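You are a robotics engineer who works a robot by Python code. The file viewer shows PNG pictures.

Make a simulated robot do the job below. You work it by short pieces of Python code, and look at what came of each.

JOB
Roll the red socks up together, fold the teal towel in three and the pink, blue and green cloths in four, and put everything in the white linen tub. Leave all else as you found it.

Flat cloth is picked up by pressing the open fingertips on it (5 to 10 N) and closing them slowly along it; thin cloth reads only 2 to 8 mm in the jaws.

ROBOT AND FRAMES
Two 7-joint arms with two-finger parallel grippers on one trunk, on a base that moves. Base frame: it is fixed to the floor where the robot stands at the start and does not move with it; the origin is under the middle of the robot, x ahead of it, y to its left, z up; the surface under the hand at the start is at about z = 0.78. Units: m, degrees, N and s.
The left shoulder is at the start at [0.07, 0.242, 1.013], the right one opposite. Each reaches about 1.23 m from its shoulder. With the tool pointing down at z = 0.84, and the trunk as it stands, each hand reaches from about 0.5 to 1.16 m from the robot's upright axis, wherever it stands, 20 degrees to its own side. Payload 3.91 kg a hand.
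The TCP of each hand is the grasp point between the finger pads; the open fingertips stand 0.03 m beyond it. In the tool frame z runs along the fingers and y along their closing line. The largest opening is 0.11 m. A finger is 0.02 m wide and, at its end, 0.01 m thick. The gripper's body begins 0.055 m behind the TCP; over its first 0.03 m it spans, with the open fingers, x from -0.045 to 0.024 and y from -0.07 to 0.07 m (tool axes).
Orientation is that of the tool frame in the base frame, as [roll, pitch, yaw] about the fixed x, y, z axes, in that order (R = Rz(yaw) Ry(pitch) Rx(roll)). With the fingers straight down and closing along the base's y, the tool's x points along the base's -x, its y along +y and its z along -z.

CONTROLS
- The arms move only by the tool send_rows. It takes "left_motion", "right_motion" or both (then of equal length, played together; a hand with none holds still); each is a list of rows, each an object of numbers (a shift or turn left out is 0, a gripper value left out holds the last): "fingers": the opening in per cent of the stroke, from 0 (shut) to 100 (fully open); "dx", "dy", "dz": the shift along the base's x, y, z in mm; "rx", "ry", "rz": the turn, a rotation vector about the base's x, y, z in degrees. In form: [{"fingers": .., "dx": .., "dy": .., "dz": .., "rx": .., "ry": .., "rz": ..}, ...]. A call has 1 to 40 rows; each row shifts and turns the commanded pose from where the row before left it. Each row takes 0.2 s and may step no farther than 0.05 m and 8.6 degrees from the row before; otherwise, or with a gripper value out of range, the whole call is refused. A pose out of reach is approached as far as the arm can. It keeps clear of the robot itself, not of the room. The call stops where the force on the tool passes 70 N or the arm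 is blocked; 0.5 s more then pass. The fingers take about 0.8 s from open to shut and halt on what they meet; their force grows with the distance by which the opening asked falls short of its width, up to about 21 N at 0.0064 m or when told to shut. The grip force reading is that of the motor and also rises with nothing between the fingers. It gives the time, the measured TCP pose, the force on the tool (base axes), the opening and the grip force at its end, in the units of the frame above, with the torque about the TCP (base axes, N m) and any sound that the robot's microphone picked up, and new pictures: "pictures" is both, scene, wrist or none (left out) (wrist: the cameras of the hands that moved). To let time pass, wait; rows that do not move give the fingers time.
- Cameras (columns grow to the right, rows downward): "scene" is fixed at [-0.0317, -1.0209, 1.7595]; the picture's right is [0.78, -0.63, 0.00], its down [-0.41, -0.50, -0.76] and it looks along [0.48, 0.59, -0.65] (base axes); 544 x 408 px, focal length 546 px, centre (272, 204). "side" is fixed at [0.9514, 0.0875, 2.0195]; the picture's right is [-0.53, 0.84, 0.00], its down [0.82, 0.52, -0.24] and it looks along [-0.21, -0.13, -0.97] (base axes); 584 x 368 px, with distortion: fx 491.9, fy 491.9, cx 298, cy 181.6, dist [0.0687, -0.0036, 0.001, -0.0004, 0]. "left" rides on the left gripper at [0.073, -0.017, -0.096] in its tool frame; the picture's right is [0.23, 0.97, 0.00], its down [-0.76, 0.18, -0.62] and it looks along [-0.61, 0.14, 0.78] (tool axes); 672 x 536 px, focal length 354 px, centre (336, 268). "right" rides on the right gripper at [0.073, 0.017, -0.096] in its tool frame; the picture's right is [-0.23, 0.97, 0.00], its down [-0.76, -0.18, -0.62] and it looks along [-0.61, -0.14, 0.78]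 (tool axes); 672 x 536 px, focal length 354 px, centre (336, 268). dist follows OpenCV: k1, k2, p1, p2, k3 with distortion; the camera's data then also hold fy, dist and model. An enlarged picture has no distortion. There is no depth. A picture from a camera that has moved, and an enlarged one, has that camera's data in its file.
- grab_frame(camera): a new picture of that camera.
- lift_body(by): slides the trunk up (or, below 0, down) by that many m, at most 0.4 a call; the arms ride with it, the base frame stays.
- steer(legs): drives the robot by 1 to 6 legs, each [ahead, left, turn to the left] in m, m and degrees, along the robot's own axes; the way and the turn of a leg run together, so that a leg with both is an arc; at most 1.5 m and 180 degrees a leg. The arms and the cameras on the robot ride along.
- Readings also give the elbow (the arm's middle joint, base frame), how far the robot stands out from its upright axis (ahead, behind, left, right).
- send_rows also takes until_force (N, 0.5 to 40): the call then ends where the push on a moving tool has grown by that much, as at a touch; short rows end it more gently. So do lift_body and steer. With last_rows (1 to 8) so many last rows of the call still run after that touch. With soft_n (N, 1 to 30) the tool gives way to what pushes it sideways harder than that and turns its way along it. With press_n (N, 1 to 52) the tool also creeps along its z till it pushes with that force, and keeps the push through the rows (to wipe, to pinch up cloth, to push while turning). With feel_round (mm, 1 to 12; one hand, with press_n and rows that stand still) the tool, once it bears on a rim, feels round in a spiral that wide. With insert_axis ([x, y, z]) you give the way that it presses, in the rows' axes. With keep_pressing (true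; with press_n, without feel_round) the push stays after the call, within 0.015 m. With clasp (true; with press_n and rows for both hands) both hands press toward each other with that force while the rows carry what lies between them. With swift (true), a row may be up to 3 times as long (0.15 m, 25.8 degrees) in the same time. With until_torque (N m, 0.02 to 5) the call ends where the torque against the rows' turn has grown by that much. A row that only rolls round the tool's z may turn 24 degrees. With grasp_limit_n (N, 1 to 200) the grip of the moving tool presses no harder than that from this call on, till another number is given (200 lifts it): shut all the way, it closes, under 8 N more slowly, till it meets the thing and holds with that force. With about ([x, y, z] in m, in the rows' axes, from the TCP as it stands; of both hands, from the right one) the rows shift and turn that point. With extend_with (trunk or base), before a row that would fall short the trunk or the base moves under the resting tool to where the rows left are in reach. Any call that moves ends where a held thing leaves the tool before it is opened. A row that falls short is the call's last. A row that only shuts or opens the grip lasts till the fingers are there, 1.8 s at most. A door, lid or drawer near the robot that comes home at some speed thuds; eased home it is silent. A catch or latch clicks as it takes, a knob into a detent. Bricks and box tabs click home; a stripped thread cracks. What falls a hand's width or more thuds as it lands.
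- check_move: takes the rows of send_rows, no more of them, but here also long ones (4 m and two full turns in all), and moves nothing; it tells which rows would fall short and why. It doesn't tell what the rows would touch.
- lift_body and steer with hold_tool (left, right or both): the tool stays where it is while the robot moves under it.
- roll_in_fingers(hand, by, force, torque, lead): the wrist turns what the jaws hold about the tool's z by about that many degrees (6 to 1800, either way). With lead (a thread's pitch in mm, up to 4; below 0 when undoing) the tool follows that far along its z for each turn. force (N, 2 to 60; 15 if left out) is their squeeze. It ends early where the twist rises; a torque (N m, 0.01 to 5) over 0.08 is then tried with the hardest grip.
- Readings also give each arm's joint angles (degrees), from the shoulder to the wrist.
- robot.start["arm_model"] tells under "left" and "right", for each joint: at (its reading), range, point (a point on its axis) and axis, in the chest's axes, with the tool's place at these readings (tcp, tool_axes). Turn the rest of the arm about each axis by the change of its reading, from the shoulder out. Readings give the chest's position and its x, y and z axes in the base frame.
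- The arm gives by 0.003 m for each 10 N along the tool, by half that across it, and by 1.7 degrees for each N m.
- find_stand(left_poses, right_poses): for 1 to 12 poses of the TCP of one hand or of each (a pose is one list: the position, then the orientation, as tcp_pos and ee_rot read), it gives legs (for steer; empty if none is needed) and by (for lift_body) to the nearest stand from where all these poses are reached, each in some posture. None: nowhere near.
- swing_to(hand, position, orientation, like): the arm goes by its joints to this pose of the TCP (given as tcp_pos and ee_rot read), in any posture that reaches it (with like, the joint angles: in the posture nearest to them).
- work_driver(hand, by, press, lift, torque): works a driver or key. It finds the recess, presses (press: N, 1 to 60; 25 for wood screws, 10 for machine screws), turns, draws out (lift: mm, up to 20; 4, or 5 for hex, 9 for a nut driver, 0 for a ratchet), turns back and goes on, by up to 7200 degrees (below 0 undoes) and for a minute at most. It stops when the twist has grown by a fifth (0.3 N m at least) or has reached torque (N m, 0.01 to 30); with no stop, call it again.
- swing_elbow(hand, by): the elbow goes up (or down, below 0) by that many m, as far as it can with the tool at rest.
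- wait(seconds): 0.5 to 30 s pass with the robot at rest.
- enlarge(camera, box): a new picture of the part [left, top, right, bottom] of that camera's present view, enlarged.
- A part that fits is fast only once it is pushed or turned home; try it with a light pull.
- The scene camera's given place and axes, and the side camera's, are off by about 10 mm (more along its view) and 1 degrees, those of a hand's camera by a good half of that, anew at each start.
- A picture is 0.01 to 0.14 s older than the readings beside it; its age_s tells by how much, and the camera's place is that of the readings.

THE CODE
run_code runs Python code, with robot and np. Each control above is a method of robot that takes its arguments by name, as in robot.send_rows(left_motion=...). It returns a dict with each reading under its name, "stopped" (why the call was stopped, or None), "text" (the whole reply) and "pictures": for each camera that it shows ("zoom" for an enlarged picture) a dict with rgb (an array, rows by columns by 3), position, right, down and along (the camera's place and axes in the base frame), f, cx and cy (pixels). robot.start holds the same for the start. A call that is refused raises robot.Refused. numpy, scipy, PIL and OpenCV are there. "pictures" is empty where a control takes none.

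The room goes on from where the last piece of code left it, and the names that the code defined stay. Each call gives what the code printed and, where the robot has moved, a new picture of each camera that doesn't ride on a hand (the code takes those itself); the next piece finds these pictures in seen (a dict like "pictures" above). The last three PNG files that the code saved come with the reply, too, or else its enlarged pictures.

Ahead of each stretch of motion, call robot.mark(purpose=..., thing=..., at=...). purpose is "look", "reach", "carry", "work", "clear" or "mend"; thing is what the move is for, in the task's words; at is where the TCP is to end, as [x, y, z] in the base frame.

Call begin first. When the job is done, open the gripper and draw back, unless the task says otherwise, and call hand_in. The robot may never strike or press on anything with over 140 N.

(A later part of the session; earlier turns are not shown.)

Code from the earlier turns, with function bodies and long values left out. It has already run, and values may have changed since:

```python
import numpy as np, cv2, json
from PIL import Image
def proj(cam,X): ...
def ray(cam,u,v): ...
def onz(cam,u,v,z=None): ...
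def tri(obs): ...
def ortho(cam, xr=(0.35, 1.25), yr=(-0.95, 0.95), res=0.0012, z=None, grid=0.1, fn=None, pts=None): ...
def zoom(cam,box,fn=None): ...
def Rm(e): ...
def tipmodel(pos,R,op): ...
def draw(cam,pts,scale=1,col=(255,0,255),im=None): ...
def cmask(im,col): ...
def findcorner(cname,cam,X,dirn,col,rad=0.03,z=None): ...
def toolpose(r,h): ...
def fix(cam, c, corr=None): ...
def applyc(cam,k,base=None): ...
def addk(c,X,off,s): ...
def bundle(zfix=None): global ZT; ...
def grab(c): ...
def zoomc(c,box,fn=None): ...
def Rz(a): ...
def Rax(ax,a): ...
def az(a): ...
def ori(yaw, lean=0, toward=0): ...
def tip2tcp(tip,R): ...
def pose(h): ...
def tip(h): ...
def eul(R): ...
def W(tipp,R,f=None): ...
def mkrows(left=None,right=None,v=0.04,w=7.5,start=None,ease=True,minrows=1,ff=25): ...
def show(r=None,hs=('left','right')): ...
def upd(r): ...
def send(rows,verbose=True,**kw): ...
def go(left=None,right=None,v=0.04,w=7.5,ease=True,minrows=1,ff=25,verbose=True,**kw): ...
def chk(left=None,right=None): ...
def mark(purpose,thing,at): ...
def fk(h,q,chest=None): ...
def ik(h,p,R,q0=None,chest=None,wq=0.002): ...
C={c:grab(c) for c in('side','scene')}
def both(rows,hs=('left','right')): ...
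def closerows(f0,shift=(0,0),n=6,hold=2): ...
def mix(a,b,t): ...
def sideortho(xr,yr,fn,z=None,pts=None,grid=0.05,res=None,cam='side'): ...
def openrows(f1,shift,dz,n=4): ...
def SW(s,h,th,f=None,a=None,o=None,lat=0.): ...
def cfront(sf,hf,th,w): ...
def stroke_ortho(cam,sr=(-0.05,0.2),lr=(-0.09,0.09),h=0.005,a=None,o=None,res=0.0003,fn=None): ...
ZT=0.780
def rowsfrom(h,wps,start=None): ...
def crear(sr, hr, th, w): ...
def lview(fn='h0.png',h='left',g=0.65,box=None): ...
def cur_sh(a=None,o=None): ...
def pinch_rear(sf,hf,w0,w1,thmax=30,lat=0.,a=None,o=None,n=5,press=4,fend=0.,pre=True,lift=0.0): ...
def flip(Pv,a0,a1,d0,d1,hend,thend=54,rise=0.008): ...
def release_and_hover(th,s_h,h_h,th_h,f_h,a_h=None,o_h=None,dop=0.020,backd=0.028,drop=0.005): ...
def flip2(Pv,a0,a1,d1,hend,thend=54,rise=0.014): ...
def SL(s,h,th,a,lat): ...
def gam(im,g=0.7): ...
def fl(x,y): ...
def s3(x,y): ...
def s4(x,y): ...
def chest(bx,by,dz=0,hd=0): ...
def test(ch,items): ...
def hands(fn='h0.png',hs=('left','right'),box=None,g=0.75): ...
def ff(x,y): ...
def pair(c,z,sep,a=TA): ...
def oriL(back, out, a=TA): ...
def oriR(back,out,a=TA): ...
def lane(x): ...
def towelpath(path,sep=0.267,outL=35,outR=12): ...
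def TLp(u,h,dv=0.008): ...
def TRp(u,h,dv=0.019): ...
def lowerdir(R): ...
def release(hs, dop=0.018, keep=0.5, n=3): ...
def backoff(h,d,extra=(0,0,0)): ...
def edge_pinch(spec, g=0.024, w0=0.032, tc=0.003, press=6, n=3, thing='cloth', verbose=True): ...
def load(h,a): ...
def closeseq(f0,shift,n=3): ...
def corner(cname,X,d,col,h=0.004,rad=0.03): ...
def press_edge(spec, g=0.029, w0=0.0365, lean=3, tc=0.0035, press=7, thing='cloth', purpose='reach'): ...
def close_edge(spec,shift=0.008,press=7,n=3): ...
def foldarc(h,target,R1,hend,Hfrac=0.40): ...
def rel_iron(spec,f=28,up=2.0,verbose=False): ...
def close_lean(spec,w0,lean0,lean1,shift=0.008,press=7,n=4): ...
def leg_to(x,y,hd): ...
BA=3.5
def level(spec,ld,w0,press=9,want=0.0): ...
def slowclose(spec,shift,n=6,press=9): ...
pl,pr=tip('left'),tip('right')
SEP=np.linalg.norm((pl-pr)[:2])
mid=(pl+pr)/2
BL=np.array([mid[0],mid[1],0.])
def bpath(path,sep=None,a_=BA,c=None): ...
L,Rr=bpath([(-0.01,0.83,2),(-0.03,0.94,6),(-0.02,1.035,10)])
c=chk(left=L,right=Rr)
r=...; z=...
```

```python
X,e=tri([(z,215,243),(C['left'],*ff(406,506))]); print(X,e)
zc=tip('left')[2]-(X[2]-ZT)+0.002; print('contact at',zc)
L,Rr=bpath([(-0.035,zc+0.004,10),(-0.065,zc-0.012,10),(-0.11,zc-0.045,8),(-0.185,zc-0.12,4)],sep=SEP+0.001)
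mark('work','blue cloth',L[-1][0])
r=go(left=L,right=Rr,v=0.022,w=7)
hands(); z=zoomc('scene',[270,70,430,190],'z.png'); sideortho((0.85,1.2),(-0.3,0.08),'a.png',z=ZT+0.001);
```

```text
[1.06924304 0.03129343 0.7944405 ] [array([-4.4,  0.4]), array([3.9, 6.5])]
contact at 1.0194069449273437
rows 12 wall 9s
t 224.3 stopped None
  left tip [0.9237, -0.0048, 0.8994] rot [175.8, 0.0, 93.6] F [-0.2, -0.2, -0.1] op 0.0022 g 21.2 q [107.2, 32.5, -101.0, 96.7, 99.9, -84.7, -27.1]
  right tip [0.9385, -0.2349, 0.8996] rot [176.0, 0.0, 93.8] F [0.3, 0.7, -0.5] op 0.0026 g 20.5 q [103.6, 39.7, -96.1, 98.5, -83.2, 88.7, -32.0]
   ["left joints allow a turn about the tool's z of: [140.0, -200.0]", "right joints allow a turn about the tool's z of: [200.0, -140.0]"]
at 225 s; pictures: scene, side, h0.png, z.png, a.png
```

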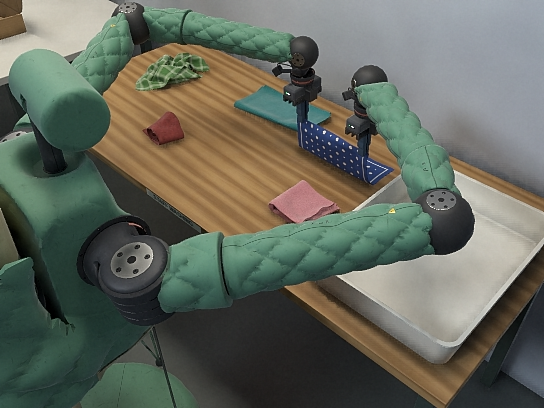

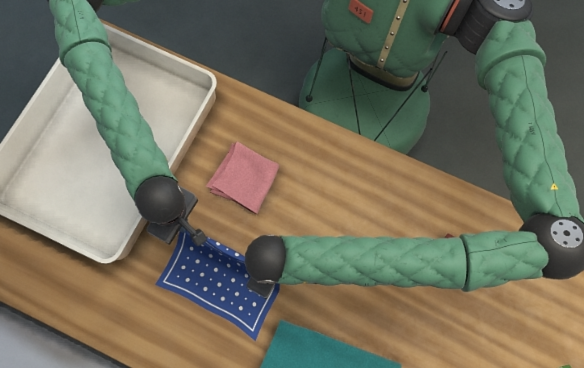

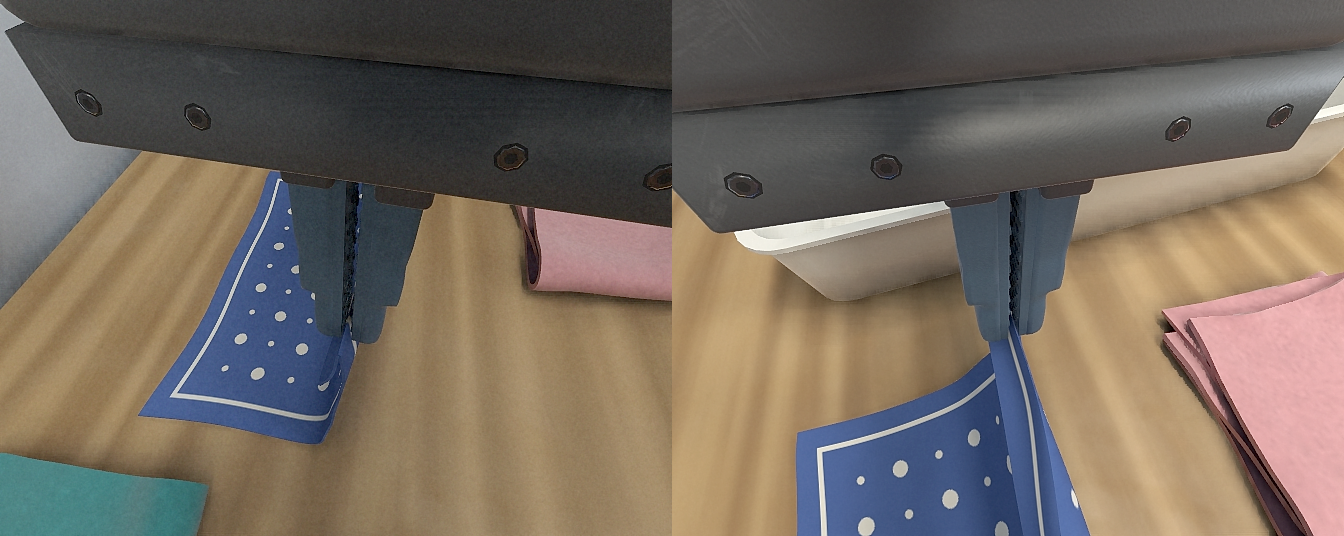

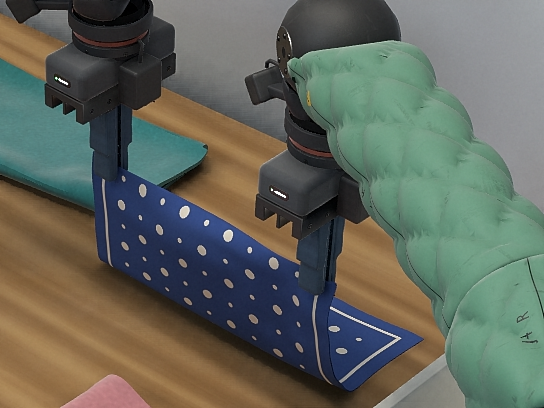

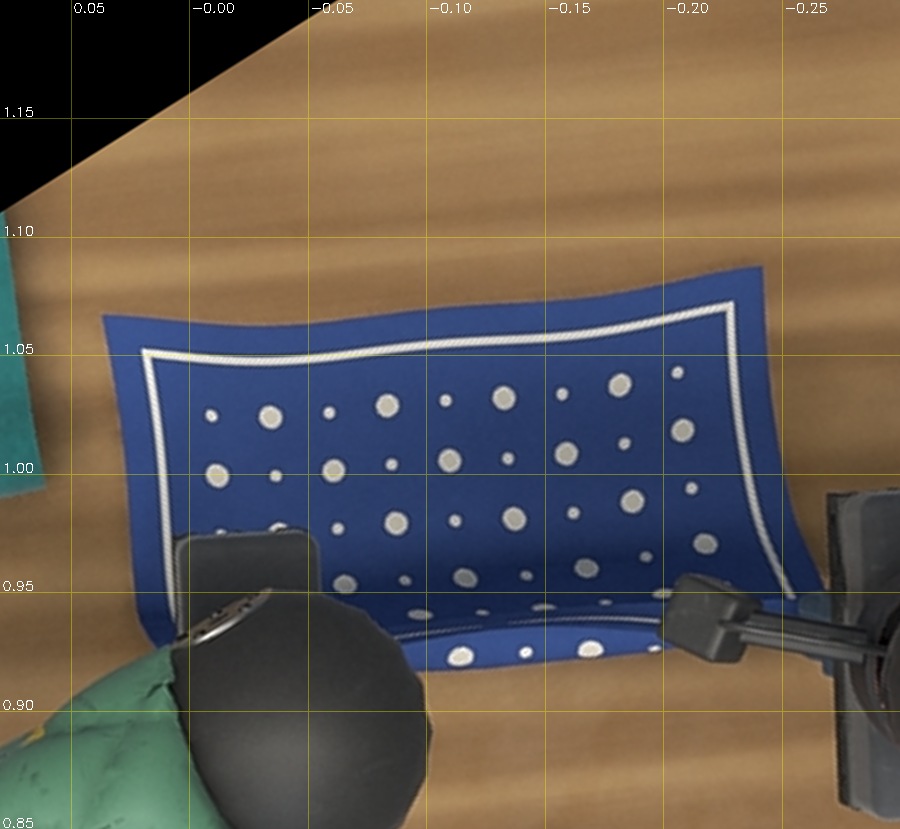

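```python
BA=4.3; bu,bv=az(BA),az(BA+90)
FLc=np.array([1.067,0.036,ZT]); FRc=np.array([1.088,-0.242,ZT]); cmid=(FLc+FRc)/2-0.001*bv
L,Rr=bpath([(-0.142,0.872,3),(-0.108,0.832,1),(-0.07,0.803,0),(-0.047,0.7865,0)],sep=SEP+0.0005,a_=BA,c=cmid)
mark('work','blue cloth',L[-1][0])
r=go(left=L,right=Rr,v=0.018,w=7)
hands('h1.png'); sideortho((0.85,1.2),(-0.3,0.08),'a.png',z=ZT+0.002);
```

```text
rows 11 wall 10s
t 227.4 stopped None
  left tip [1.0224, 0.0076, 0.7865] rot [-180.0, -0.2, 94.3] F [0.1, -0.1, 1.7] op 0.0026 g 21.3 q [98.9, 26.0, -103.6, 79.0, 99.1, -81.8, -37.6]
  right tip [1.0395, -0.2219, 0.7863] rot [179.6, 0.0, 94.2] F [-0.3, 0.6, 0.0] op 0.0026 g 21.3 q [96.3, 31.5, -99.3, 80.5, -84.5, 84.3, -42.4]
   ["left joints allow a turn about the tool's z of: [130.0, -210.0]", "right joints allow a turn about the tool's z of: [230.0, -120.0]"]
at 227 s; pictures: scene, side, h1.png, a.png
```

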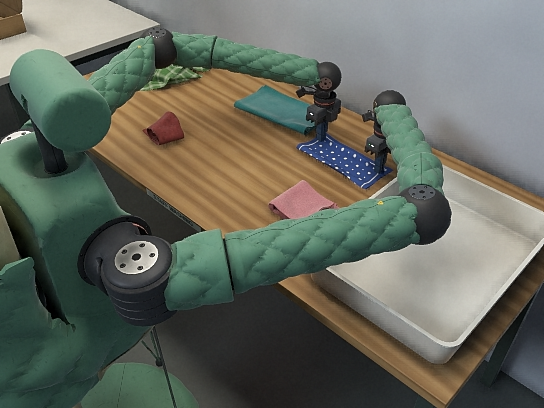

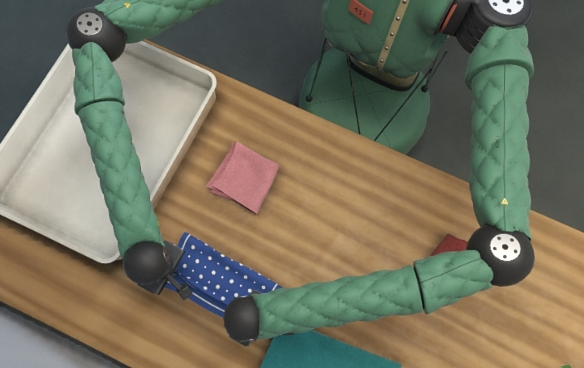

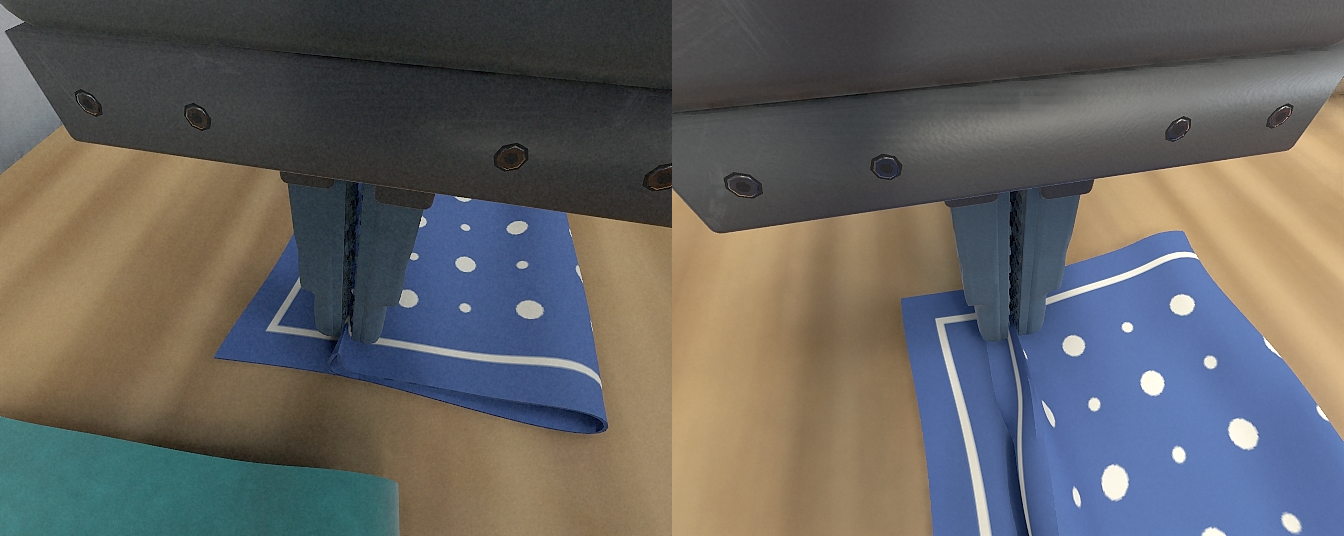

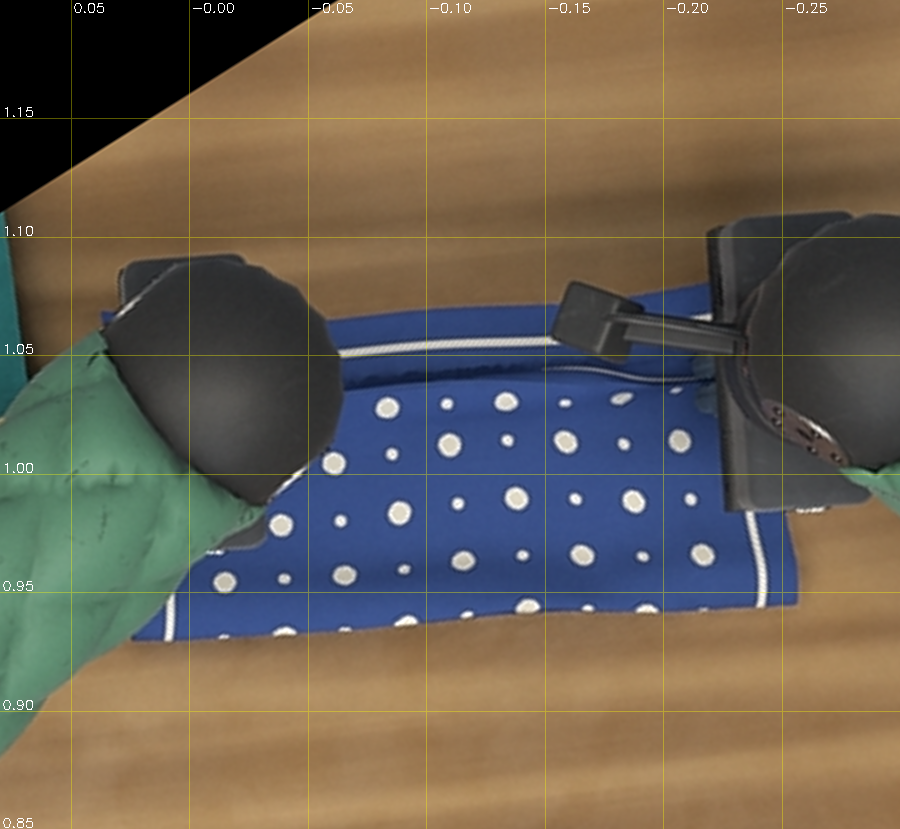

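```python
hands(box=[270,120,400,240],g=0.6); z=zoomc('scene',[290,125,400,200],'z.png')
```

```text
at 227 s; pictures: h0.png, z.png
```

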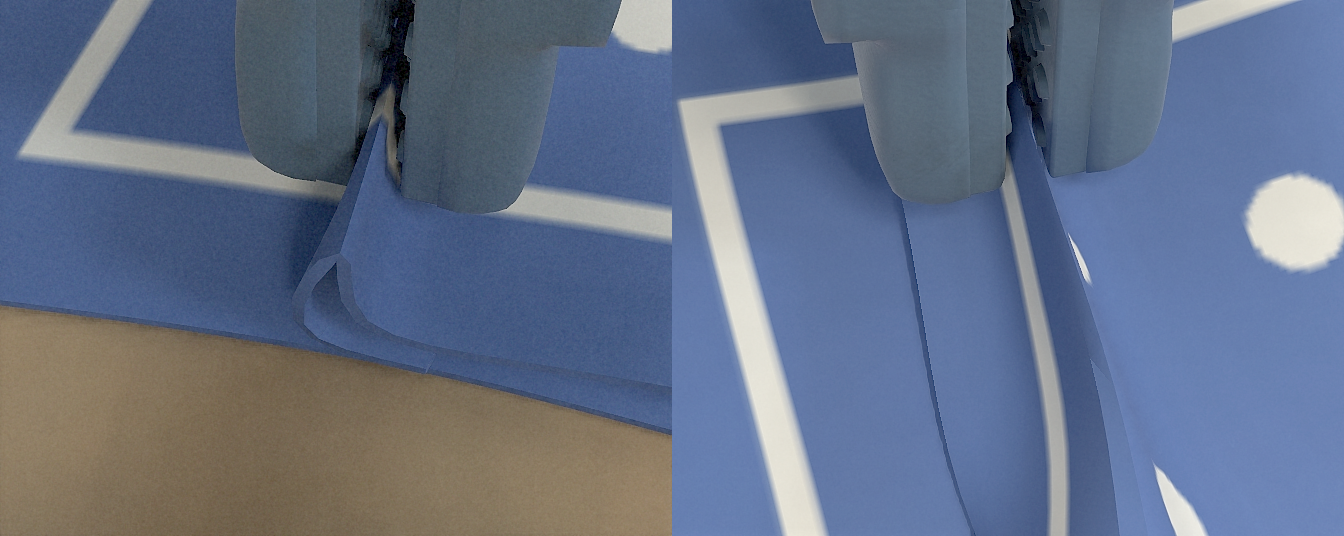

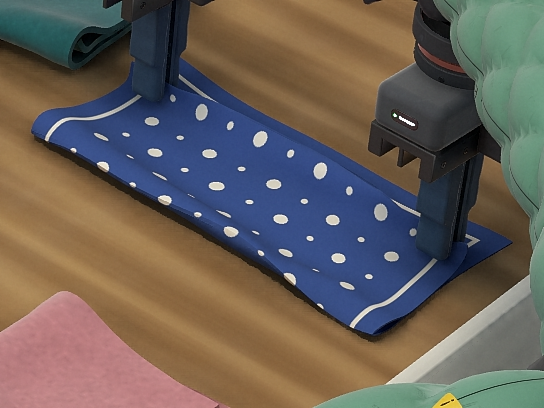

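```python
L,Rr=bpath([(-0.042,0.803,12),(-0.032,0.804,28),(-0.041,0.792,26),(-0.049,0.7865,10),(-0.050,0.785,0)],sep=SEP+0.0005,a_=BA,c=cmid)
mark('mend','blue cloth',L[-1][0])
r=go(left=L,right=Rr,v=0.010,w=8)
hands(box=[250,100,420,260],g=0.6); sideortho((0.85,1.2),(-0.3,0.08),'a.png',z=ZT+0.002);
```

```text
rows 10 wall 11s
t 230.0 stopped None
  left tip [1.0188, 0.0069, 0.7851] rot [-180.0, 0.1, 94.5] F [0.3, -0.7, 0.6] op 0.0022 g 20.8 q [99.2, 26.2, -104.2, 79.7, 99.5, -81.1, -37.2]
  right tip [1.036, -0.2233, 0.7856] rot [-179.9, -0.1, 94.3] F [0.5, 1.3, 0.8] op 0.0026 g 20.5 q [96.1, 31.7, -99.2, 80.8, -84.3, 84.6, -42.4]
   ["left joints allow a turn about the tool's z of: [130.0, -210.0]", "right joints allow a turn about the tool's z of: [230.0, -120.0]"]
at 230 s; pictures: scene, side, h0.png, a.png
```

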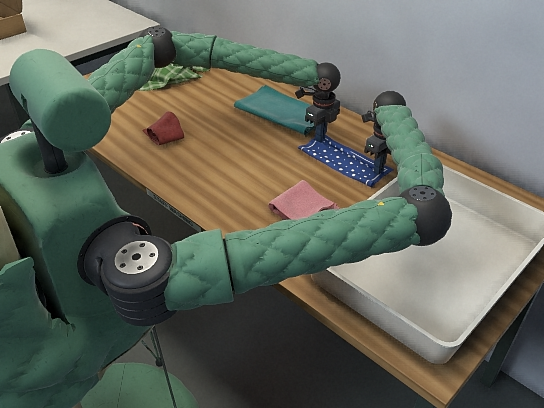

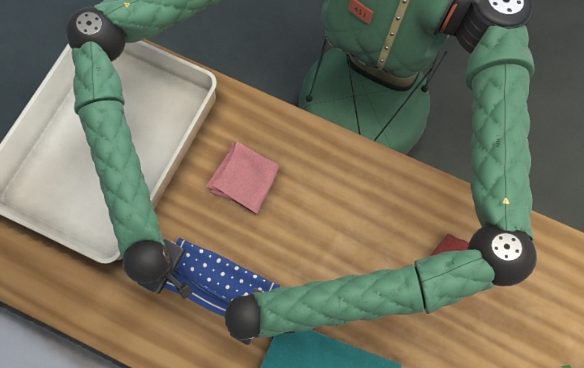

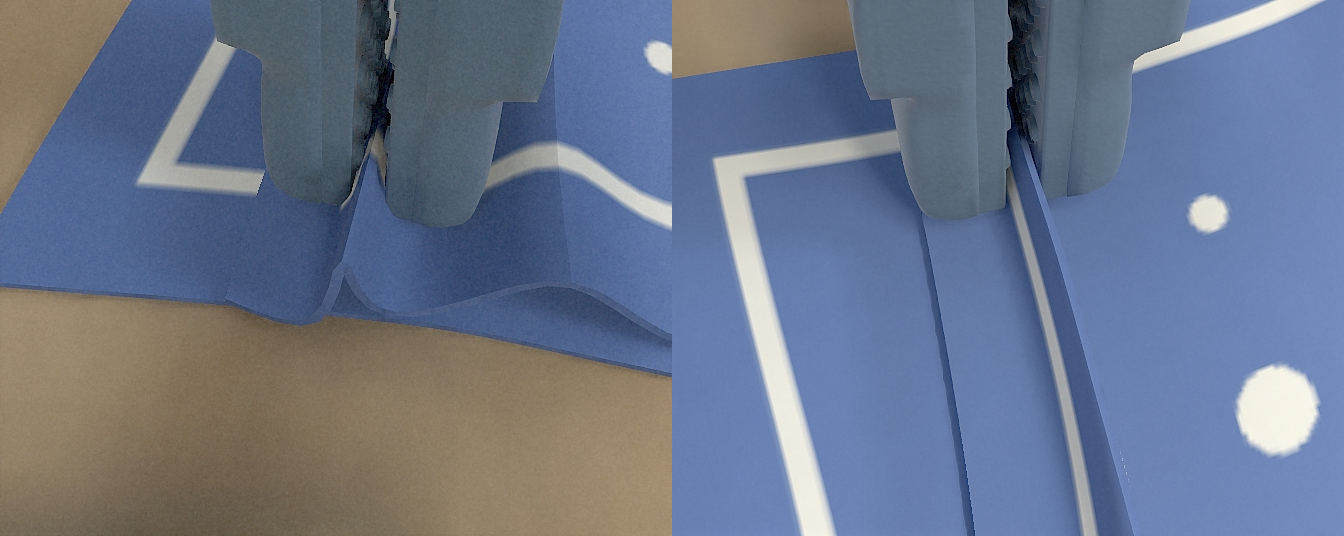

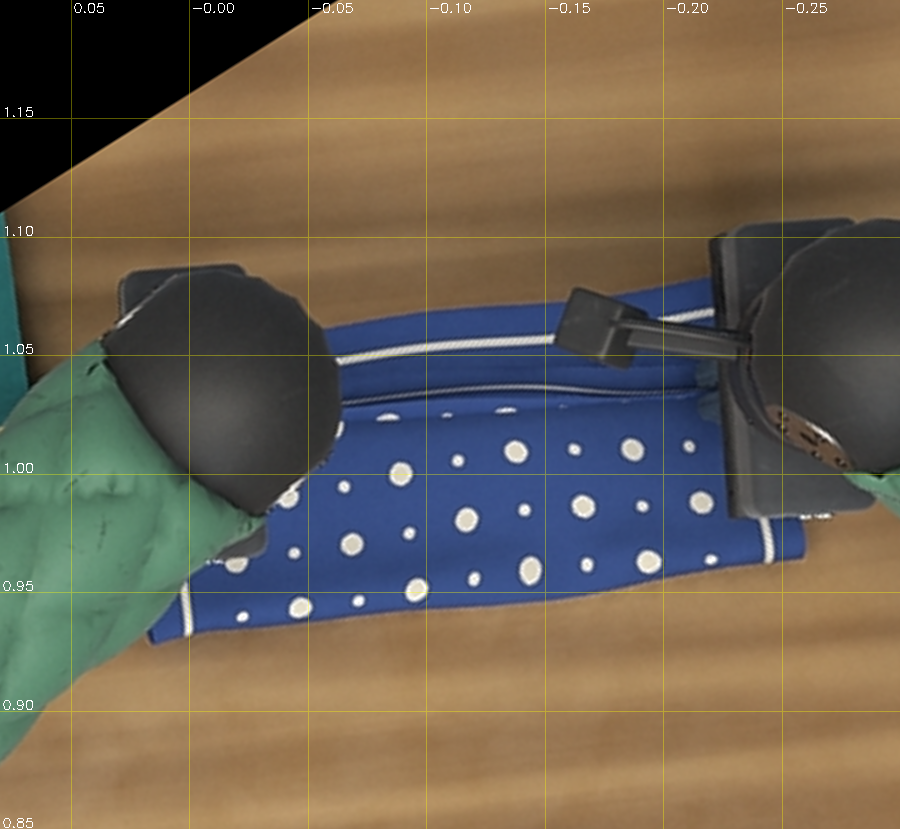

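```python
mark('clear','blue cloth',pose('left')[0]+0.017*bu+[0,0,0.03])
r=send(both([dict(dz=-0.8),dict(dz=0)]),press_n=2.5,verbose=False)
rows=[dict(fingers=f,dx=float(bu[0]*d),dy=float(bu[1]*d)) for f,d in ((13,3),(19,4),(25,3.5),(31,3.5),(35,3))]+[dict(dz=0),dict(dz=0)]
r=send(both(rows),press_n=2.5)
r=send(both([dict(dz=8),dict(dz=18),dict(dz=14)]),verbose=False)
hands(); sideortho((0.85,1.2),(-0.3,0.08),'a.png',z=ZT+0.002); z=zoomc('scene',[290,125,400,200],'z.png')
```

```text
rows 7 wall 7s
t 232.6 stopped None
  left tip [1.0356, 0.009, 0.7834] rot [-179.8, 0.1, 94.5] F [-0.4, -0.1, 2.1] op 0.0377 g 0.0 q [98.4, 25.0, -103.7, 76.3, 99.6, -81.7, -39.3]
  right tip [1.0535, -0.2219, 0.784] rot [180.0, -0.1, 94.2] F [-0.6, 0.1, 4.3] op 0.0385 g 0.1 q [95.7, 30.3, -99.0, 77.4, -84.3, 84.6, -44.3]
   ["left joints allow a turn about the tool's z of: [130.0, -220.0]", "right joints allow a turn about the tool's z of: [220.0, -120.0]"]
at 234 s; pictures: scene, side, h0.png, a.png, z.png
```

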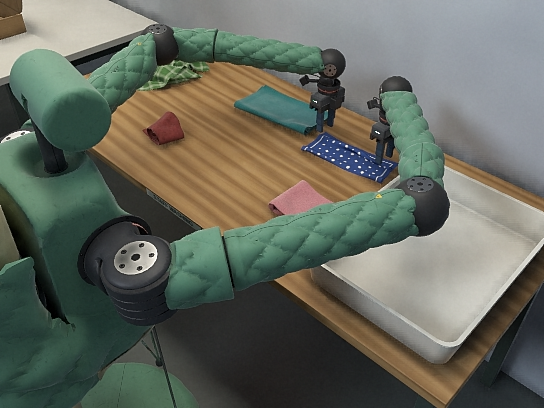

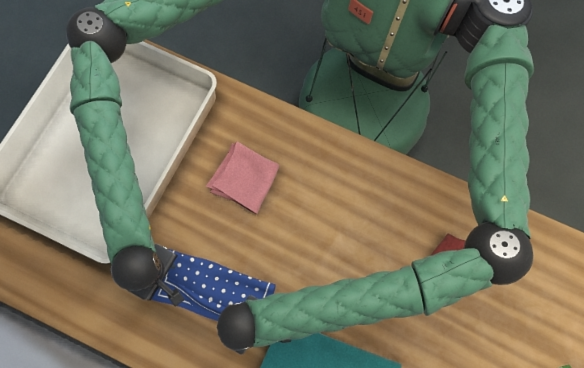

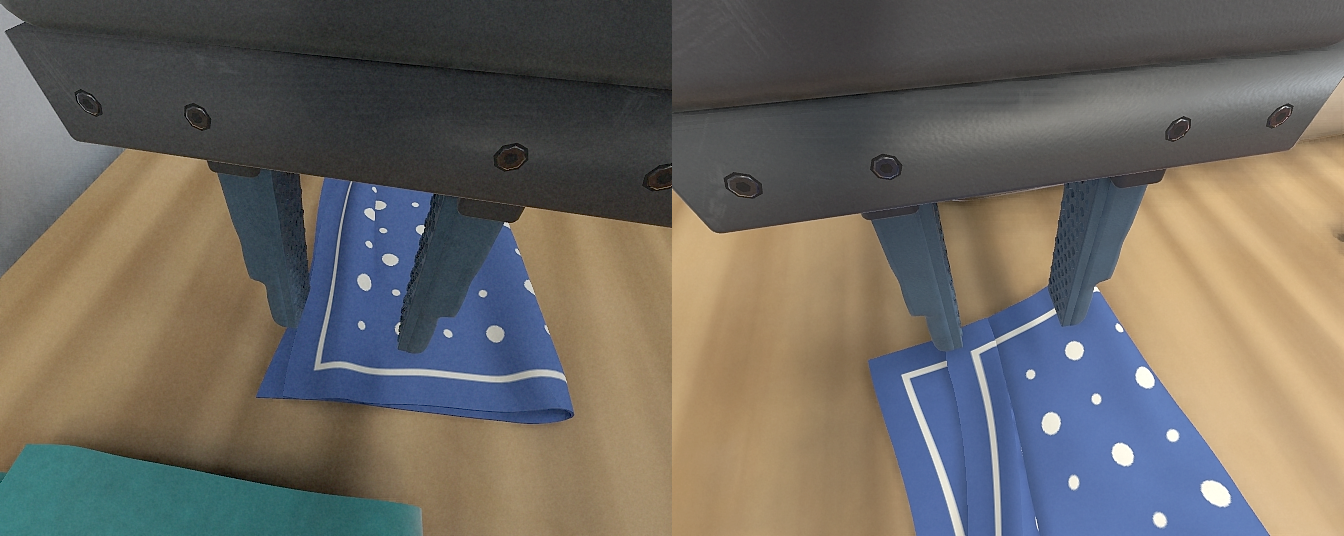

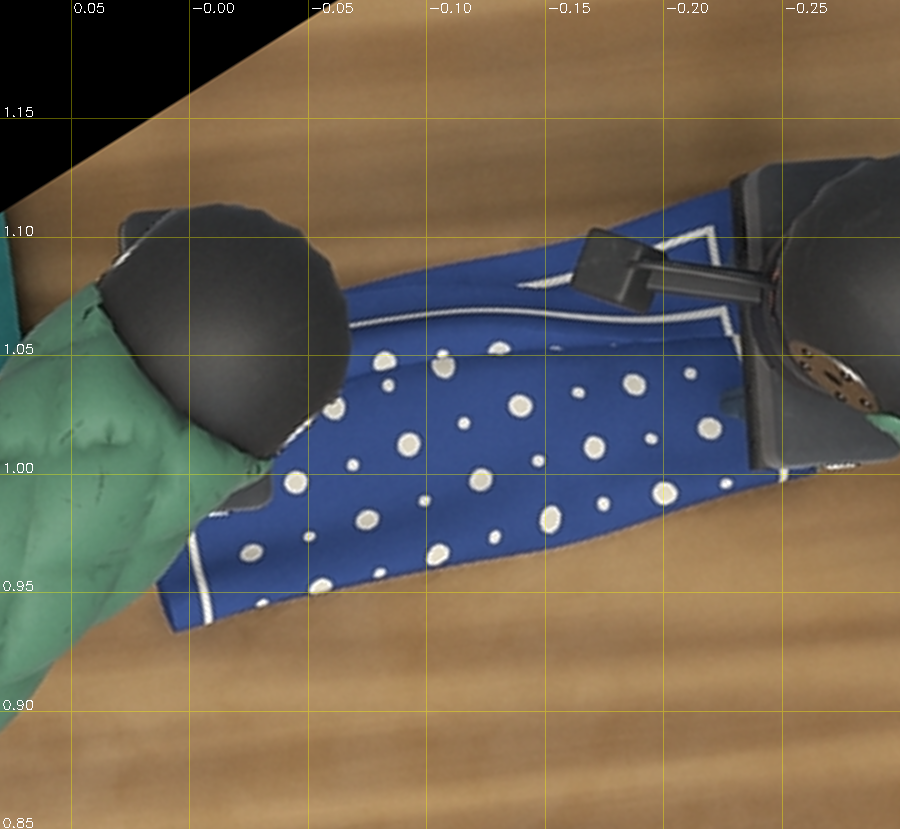

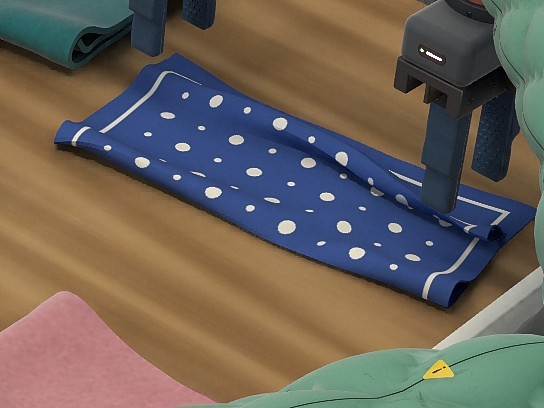

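```python
zr=zoomc('right',[250,40,500,240]); Image.fromarray(gam(zr['rgb'][::-1,::-1])).save('b.png')
ortho(C['right'],xr=(0.96,1.15),yr=(-0.29,-0.10),res=0.00022,z=ZT+0.003,grid=0.01,fn='a.png')
z=zoomc('scene',[360,150,405,185]); Image.fromarray(gam(z['rgb'])).resize((1088,816),Image.BICUBIC).save('c.png')
```

```text
at 234 s; pictures: b.png, a.png, c.png
```

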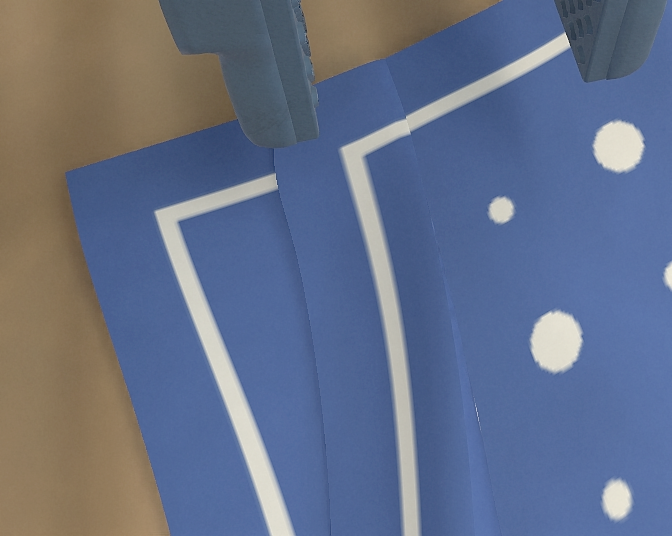

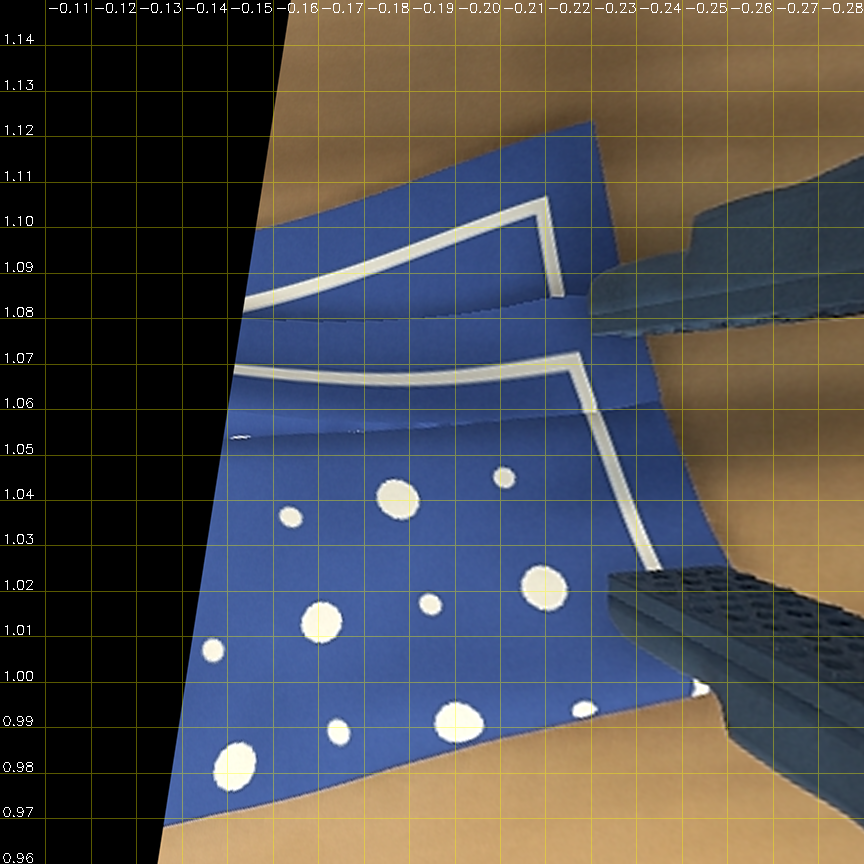

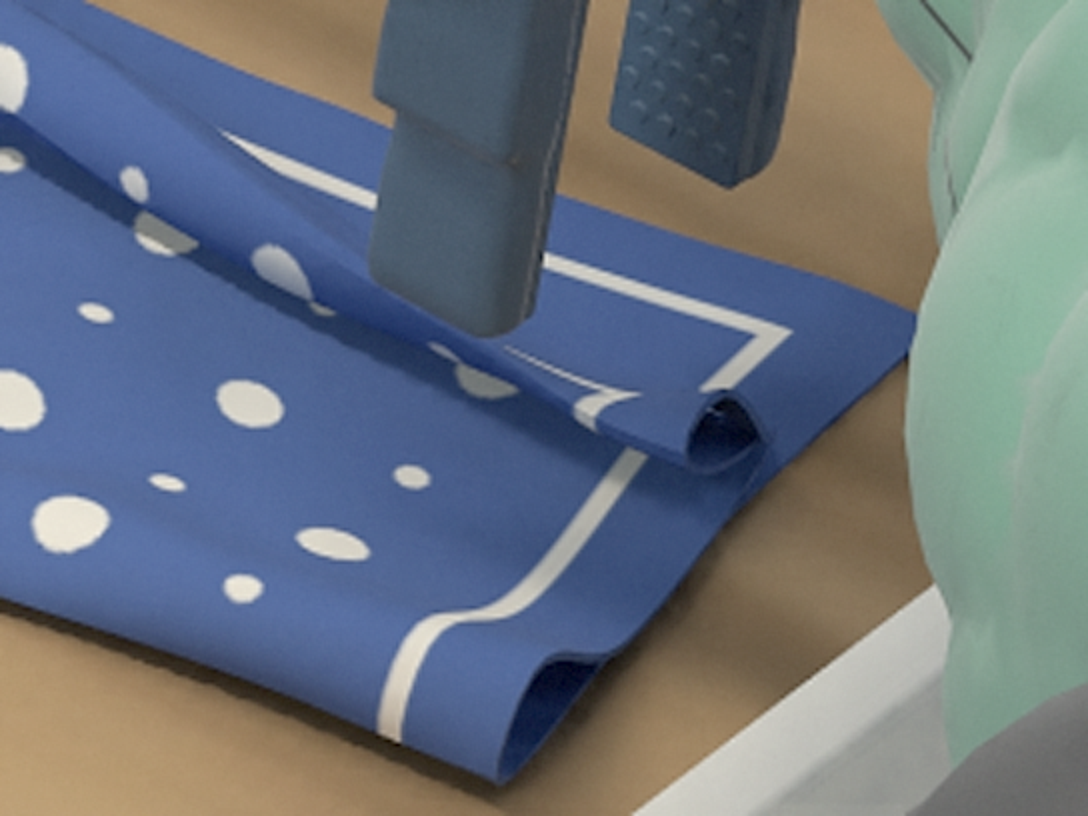

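```python
aa=8.; Rk=oriR(3,0,aa); w0=0.013
pin=np.array([1.027,-0.205,ZT])   # pad edge of the inner finger
def pinned(w_,h): return W(pin+w_/2*az(aa)+[0,0,h+(w_/2+0.008)*np.sin(np.radians(3))],Rk,w_/0.11*100)
mark('mend','blue cloth',pinned(w0,0.003)[0])
r=go(right=[pinned(w0+0.004,0.028),pinned(w0,0.0045)],v=0.014,verbose=False)
r=send(both([dict(dz=0)]*3,('right',)),press_n=4,verbose=False); print(load('right',aa),tip('right'))
h=tip('right')[2]-ZT-(w0/2+0.008)*np.sin(np.radians(3))
wps=[pinned(w_,h) for w_ in np.linspace(w0,0.085,9)[1:]]
rows=rowsfrom('right',wps,start=pinned(w0,h)[:2])+[dict(dz=0)]
r=send({'right_motion':rows},press_n=4)
lview(h='right'); z=zoomc('scene',[290,125,410,200],'z.png')
ortho(C['right'],xr=(0.96,1.15),yr=(-0.29,-0.10),res=0.00022,z=ZT+0.003,grid=0.01,fn='a.png');
```

```text
-0.031 [ 1.03343559 -0.20368745  0.782636  ]
rows 9 wall 6s
t 238.7 stopped None
  right tip [1.0689, -0.1996, 0.784] rot [177.7, 0.1, 98.0] F [-0.9, -0.8, 3.9] op 0.0855 g 0.0 q [95.0, 28.1, -98.0, 75.5, -86.4, 83.6, -47.5]
   ["right joints allow a turn about the tool's z of: [220.0, -120.0]"]
at 239 s; pictures: scene, side, h0.png, z.png, a.png
```

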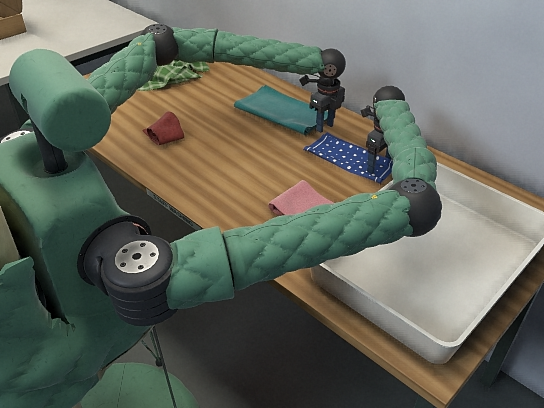

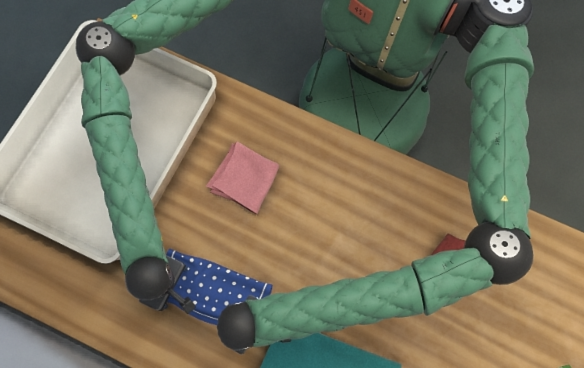

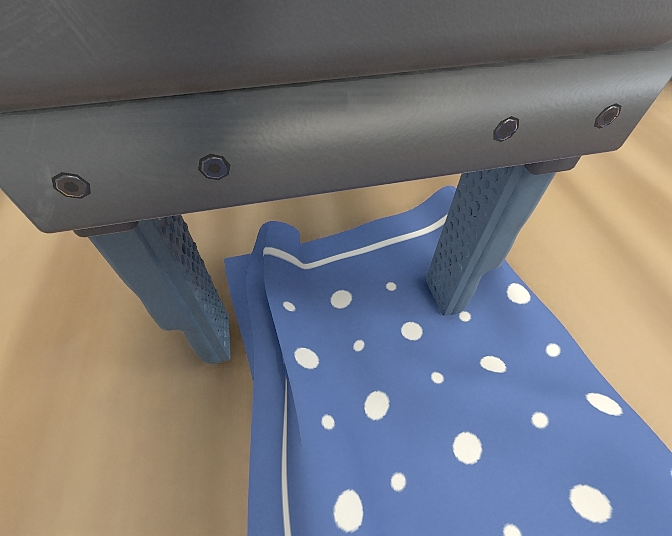

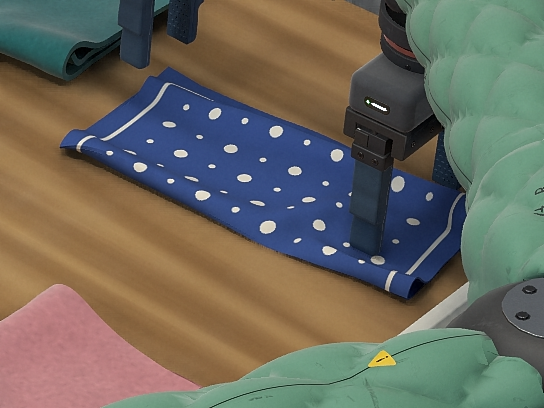

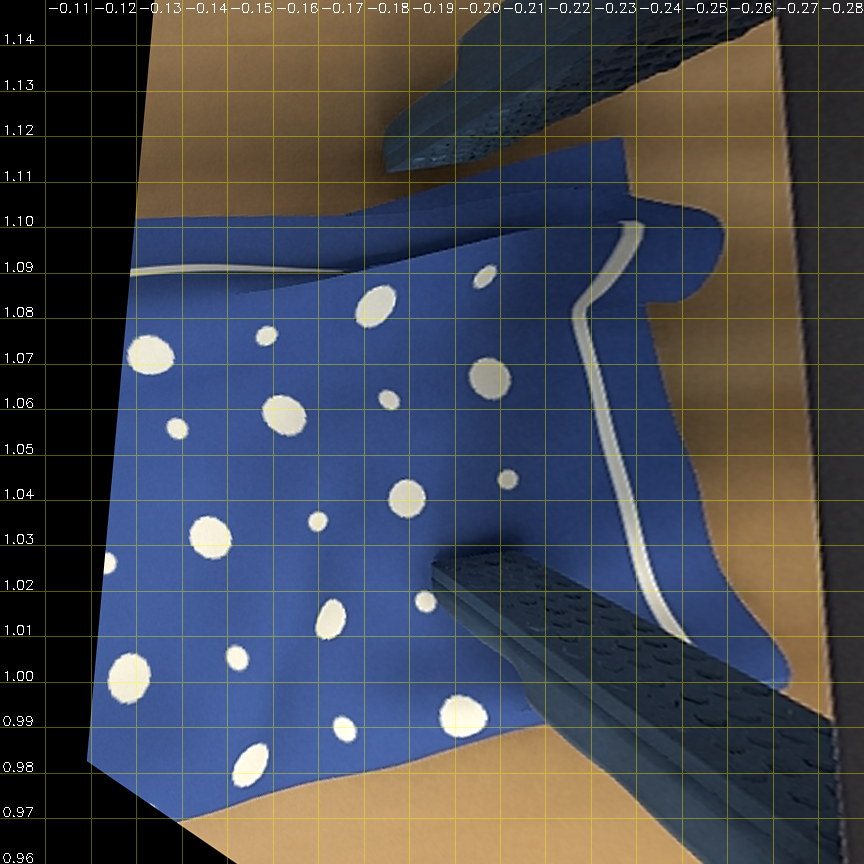

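```python
pl,pr=tip('left'),tip('right')
cen=np.array([1.03,-0.115,ZT])
L=[W(pl+[0,-0.005,0.012],oriL(0,0,BA+5)),W([1.032,-0.04,0.85],ori(-35),42),W(cen+[0,0,0.045],ori(12.5),45)]
Rr=[W(pr+[0,0,0.035],oriR(3,0,8),70),W([1.0,-0.29,0.95],oriR(3,0,8),50),W([0.88,-0.40,0.99],oriR(0,0,8),40)]
c=chk(left=L,right=Rr)
if 'every row' in c['text']:
    mark('reach','blue cloth',L[-1][0])
    r=go(left=L,right=Rr,v=0.035,w=8)
    lview(); z=zoomc('scene',[290,115,410,200],'z.png'); sideortho((0.85,1.2),(-0.3,0.08),'a.png',z=ZT+0.003)
```

```text
check 13 every row is in reach
rows 15 wall 4s
t 242.3 stopped None
  left tip [1.0299, -0.1155, 0.8245] rot [179.6, 0.0, -167.4] F [0.1, 0.1, 0.0] op 0.0503 g 0.1 q [103.3, 14.5, -107.5, 72.4, 106.1, -80.7, 63.8]
  right tip [0.8806, -0.3995, 0.9884] rot [179.6, 0.0, 98.1] F [0.4, 0.3, -0.2] op 0.0444 g 0.1 q [109.0, 54.8, -92.4, 103.8, -77.0, 99.5, -44.9]
   ["left joints allow a turn about the tool's z of: [230.0, -110.0]", "right joints allow a turn about the tool's z of: [220.0, -120.0]"]
at 242 s; pictures: scene, side, h0.png, z.png, a.png
```

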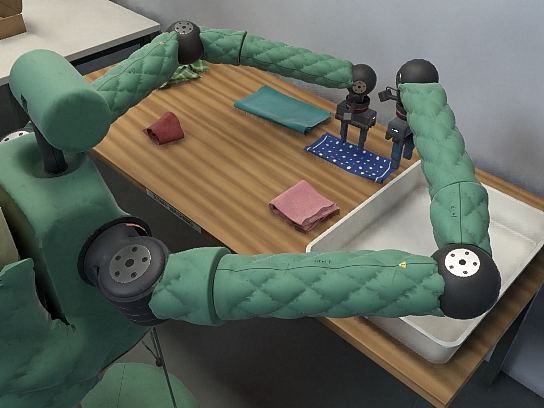

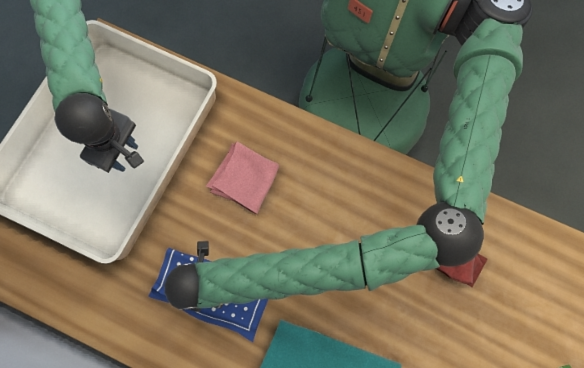

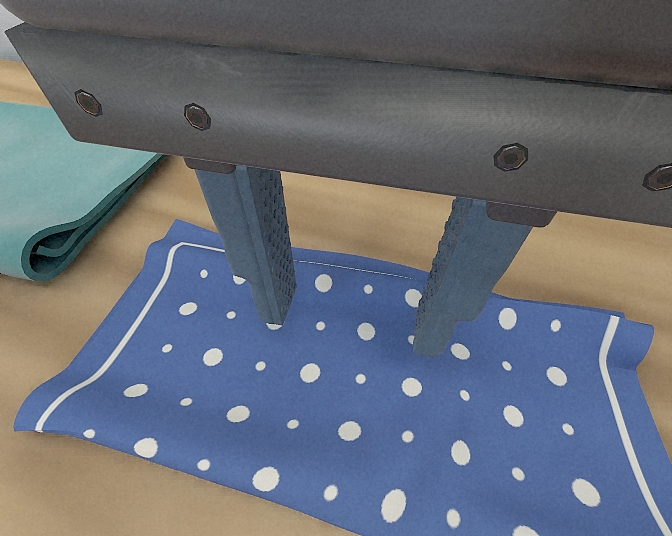

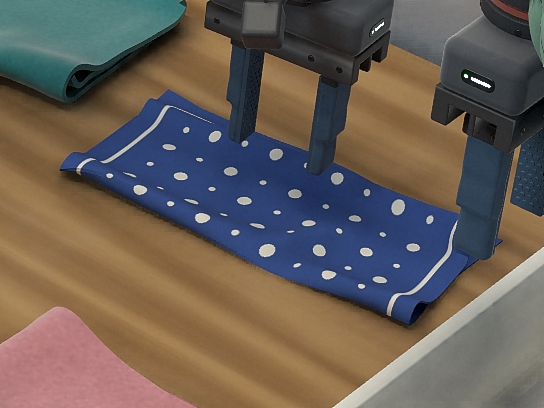

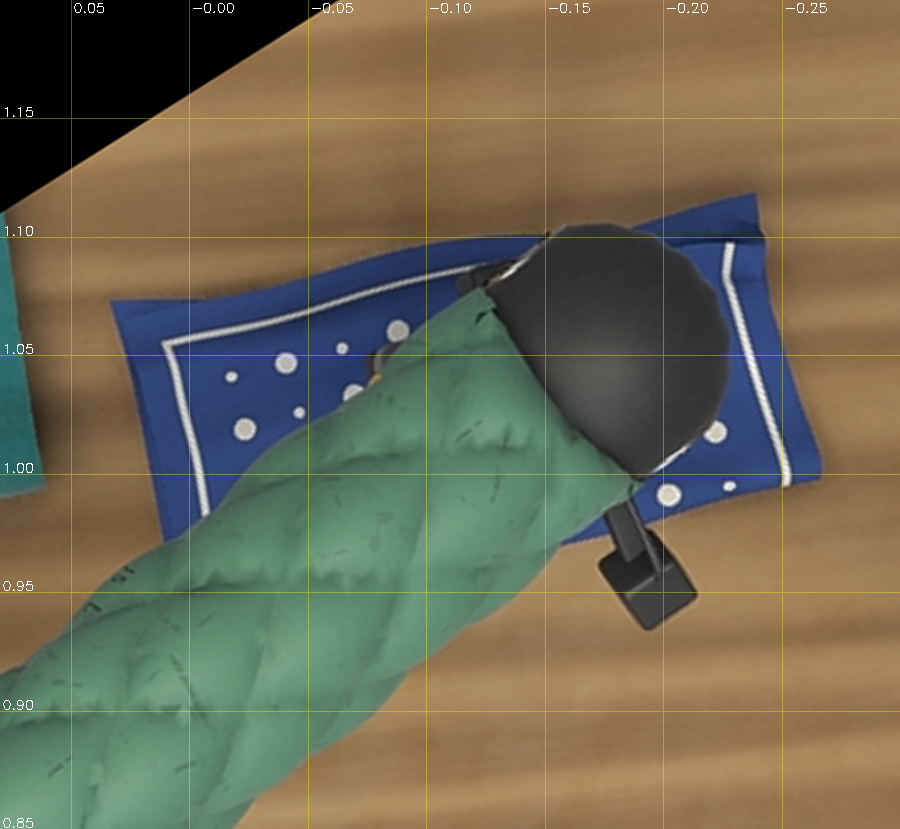

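```python
def closeseq(f0,shift,n=6):
    fs=list(np.linspace(f0,12,n+1)[1:])
    sh=np.array(shift[:2])*1000/n
    return [dict(fingers=float(f),dx=float(sh[0]),dy=float(sh[1])) for f in fs]+[dict(dz=0),dict(fingers=0.),dict(fingers=0.),dict(fingers=0.)]
cen=np.array([1.033,-0.117,ZT]); a=101.
spec={'left':(cen-0.025*az(a),a,11,0)}
ld=press_edge(spec,g=0.050,w0=0.050,lean=0,tc=0.002,press=9,thing='blue cloth')
ld=level(spec,ld,0.050)
r=slowclose(spec,0.0,n=6)
lview(); z=zoomc('scene',[290,115,410,200],'z.png'); sideortho((0.85,1.2),(-0.3,0.08),'a.png',z=ZT+0.003);
```

```text
loads {'left': -0.0044} {'left': (np.float64(0.7822), [-1.0, 0.7, 9.8])}
rows 10 wall 11s
t 248.7 stopped None
  left tip [1.0335, -0.117, 0.7822] rot [-179.8, 0.2, -169.1] F [1.0, 0.1, 9.3] op 0.0107 g 19.0 q [100.6, 14.2, -108.1, 71.9, 104.3, -78.1, 62.1]
   ["left joints allow a turn about the tool's z of: [230.0, -110.0]"]
at 249 s; pictures: scene, side, h0.png, z.png, a.png
```

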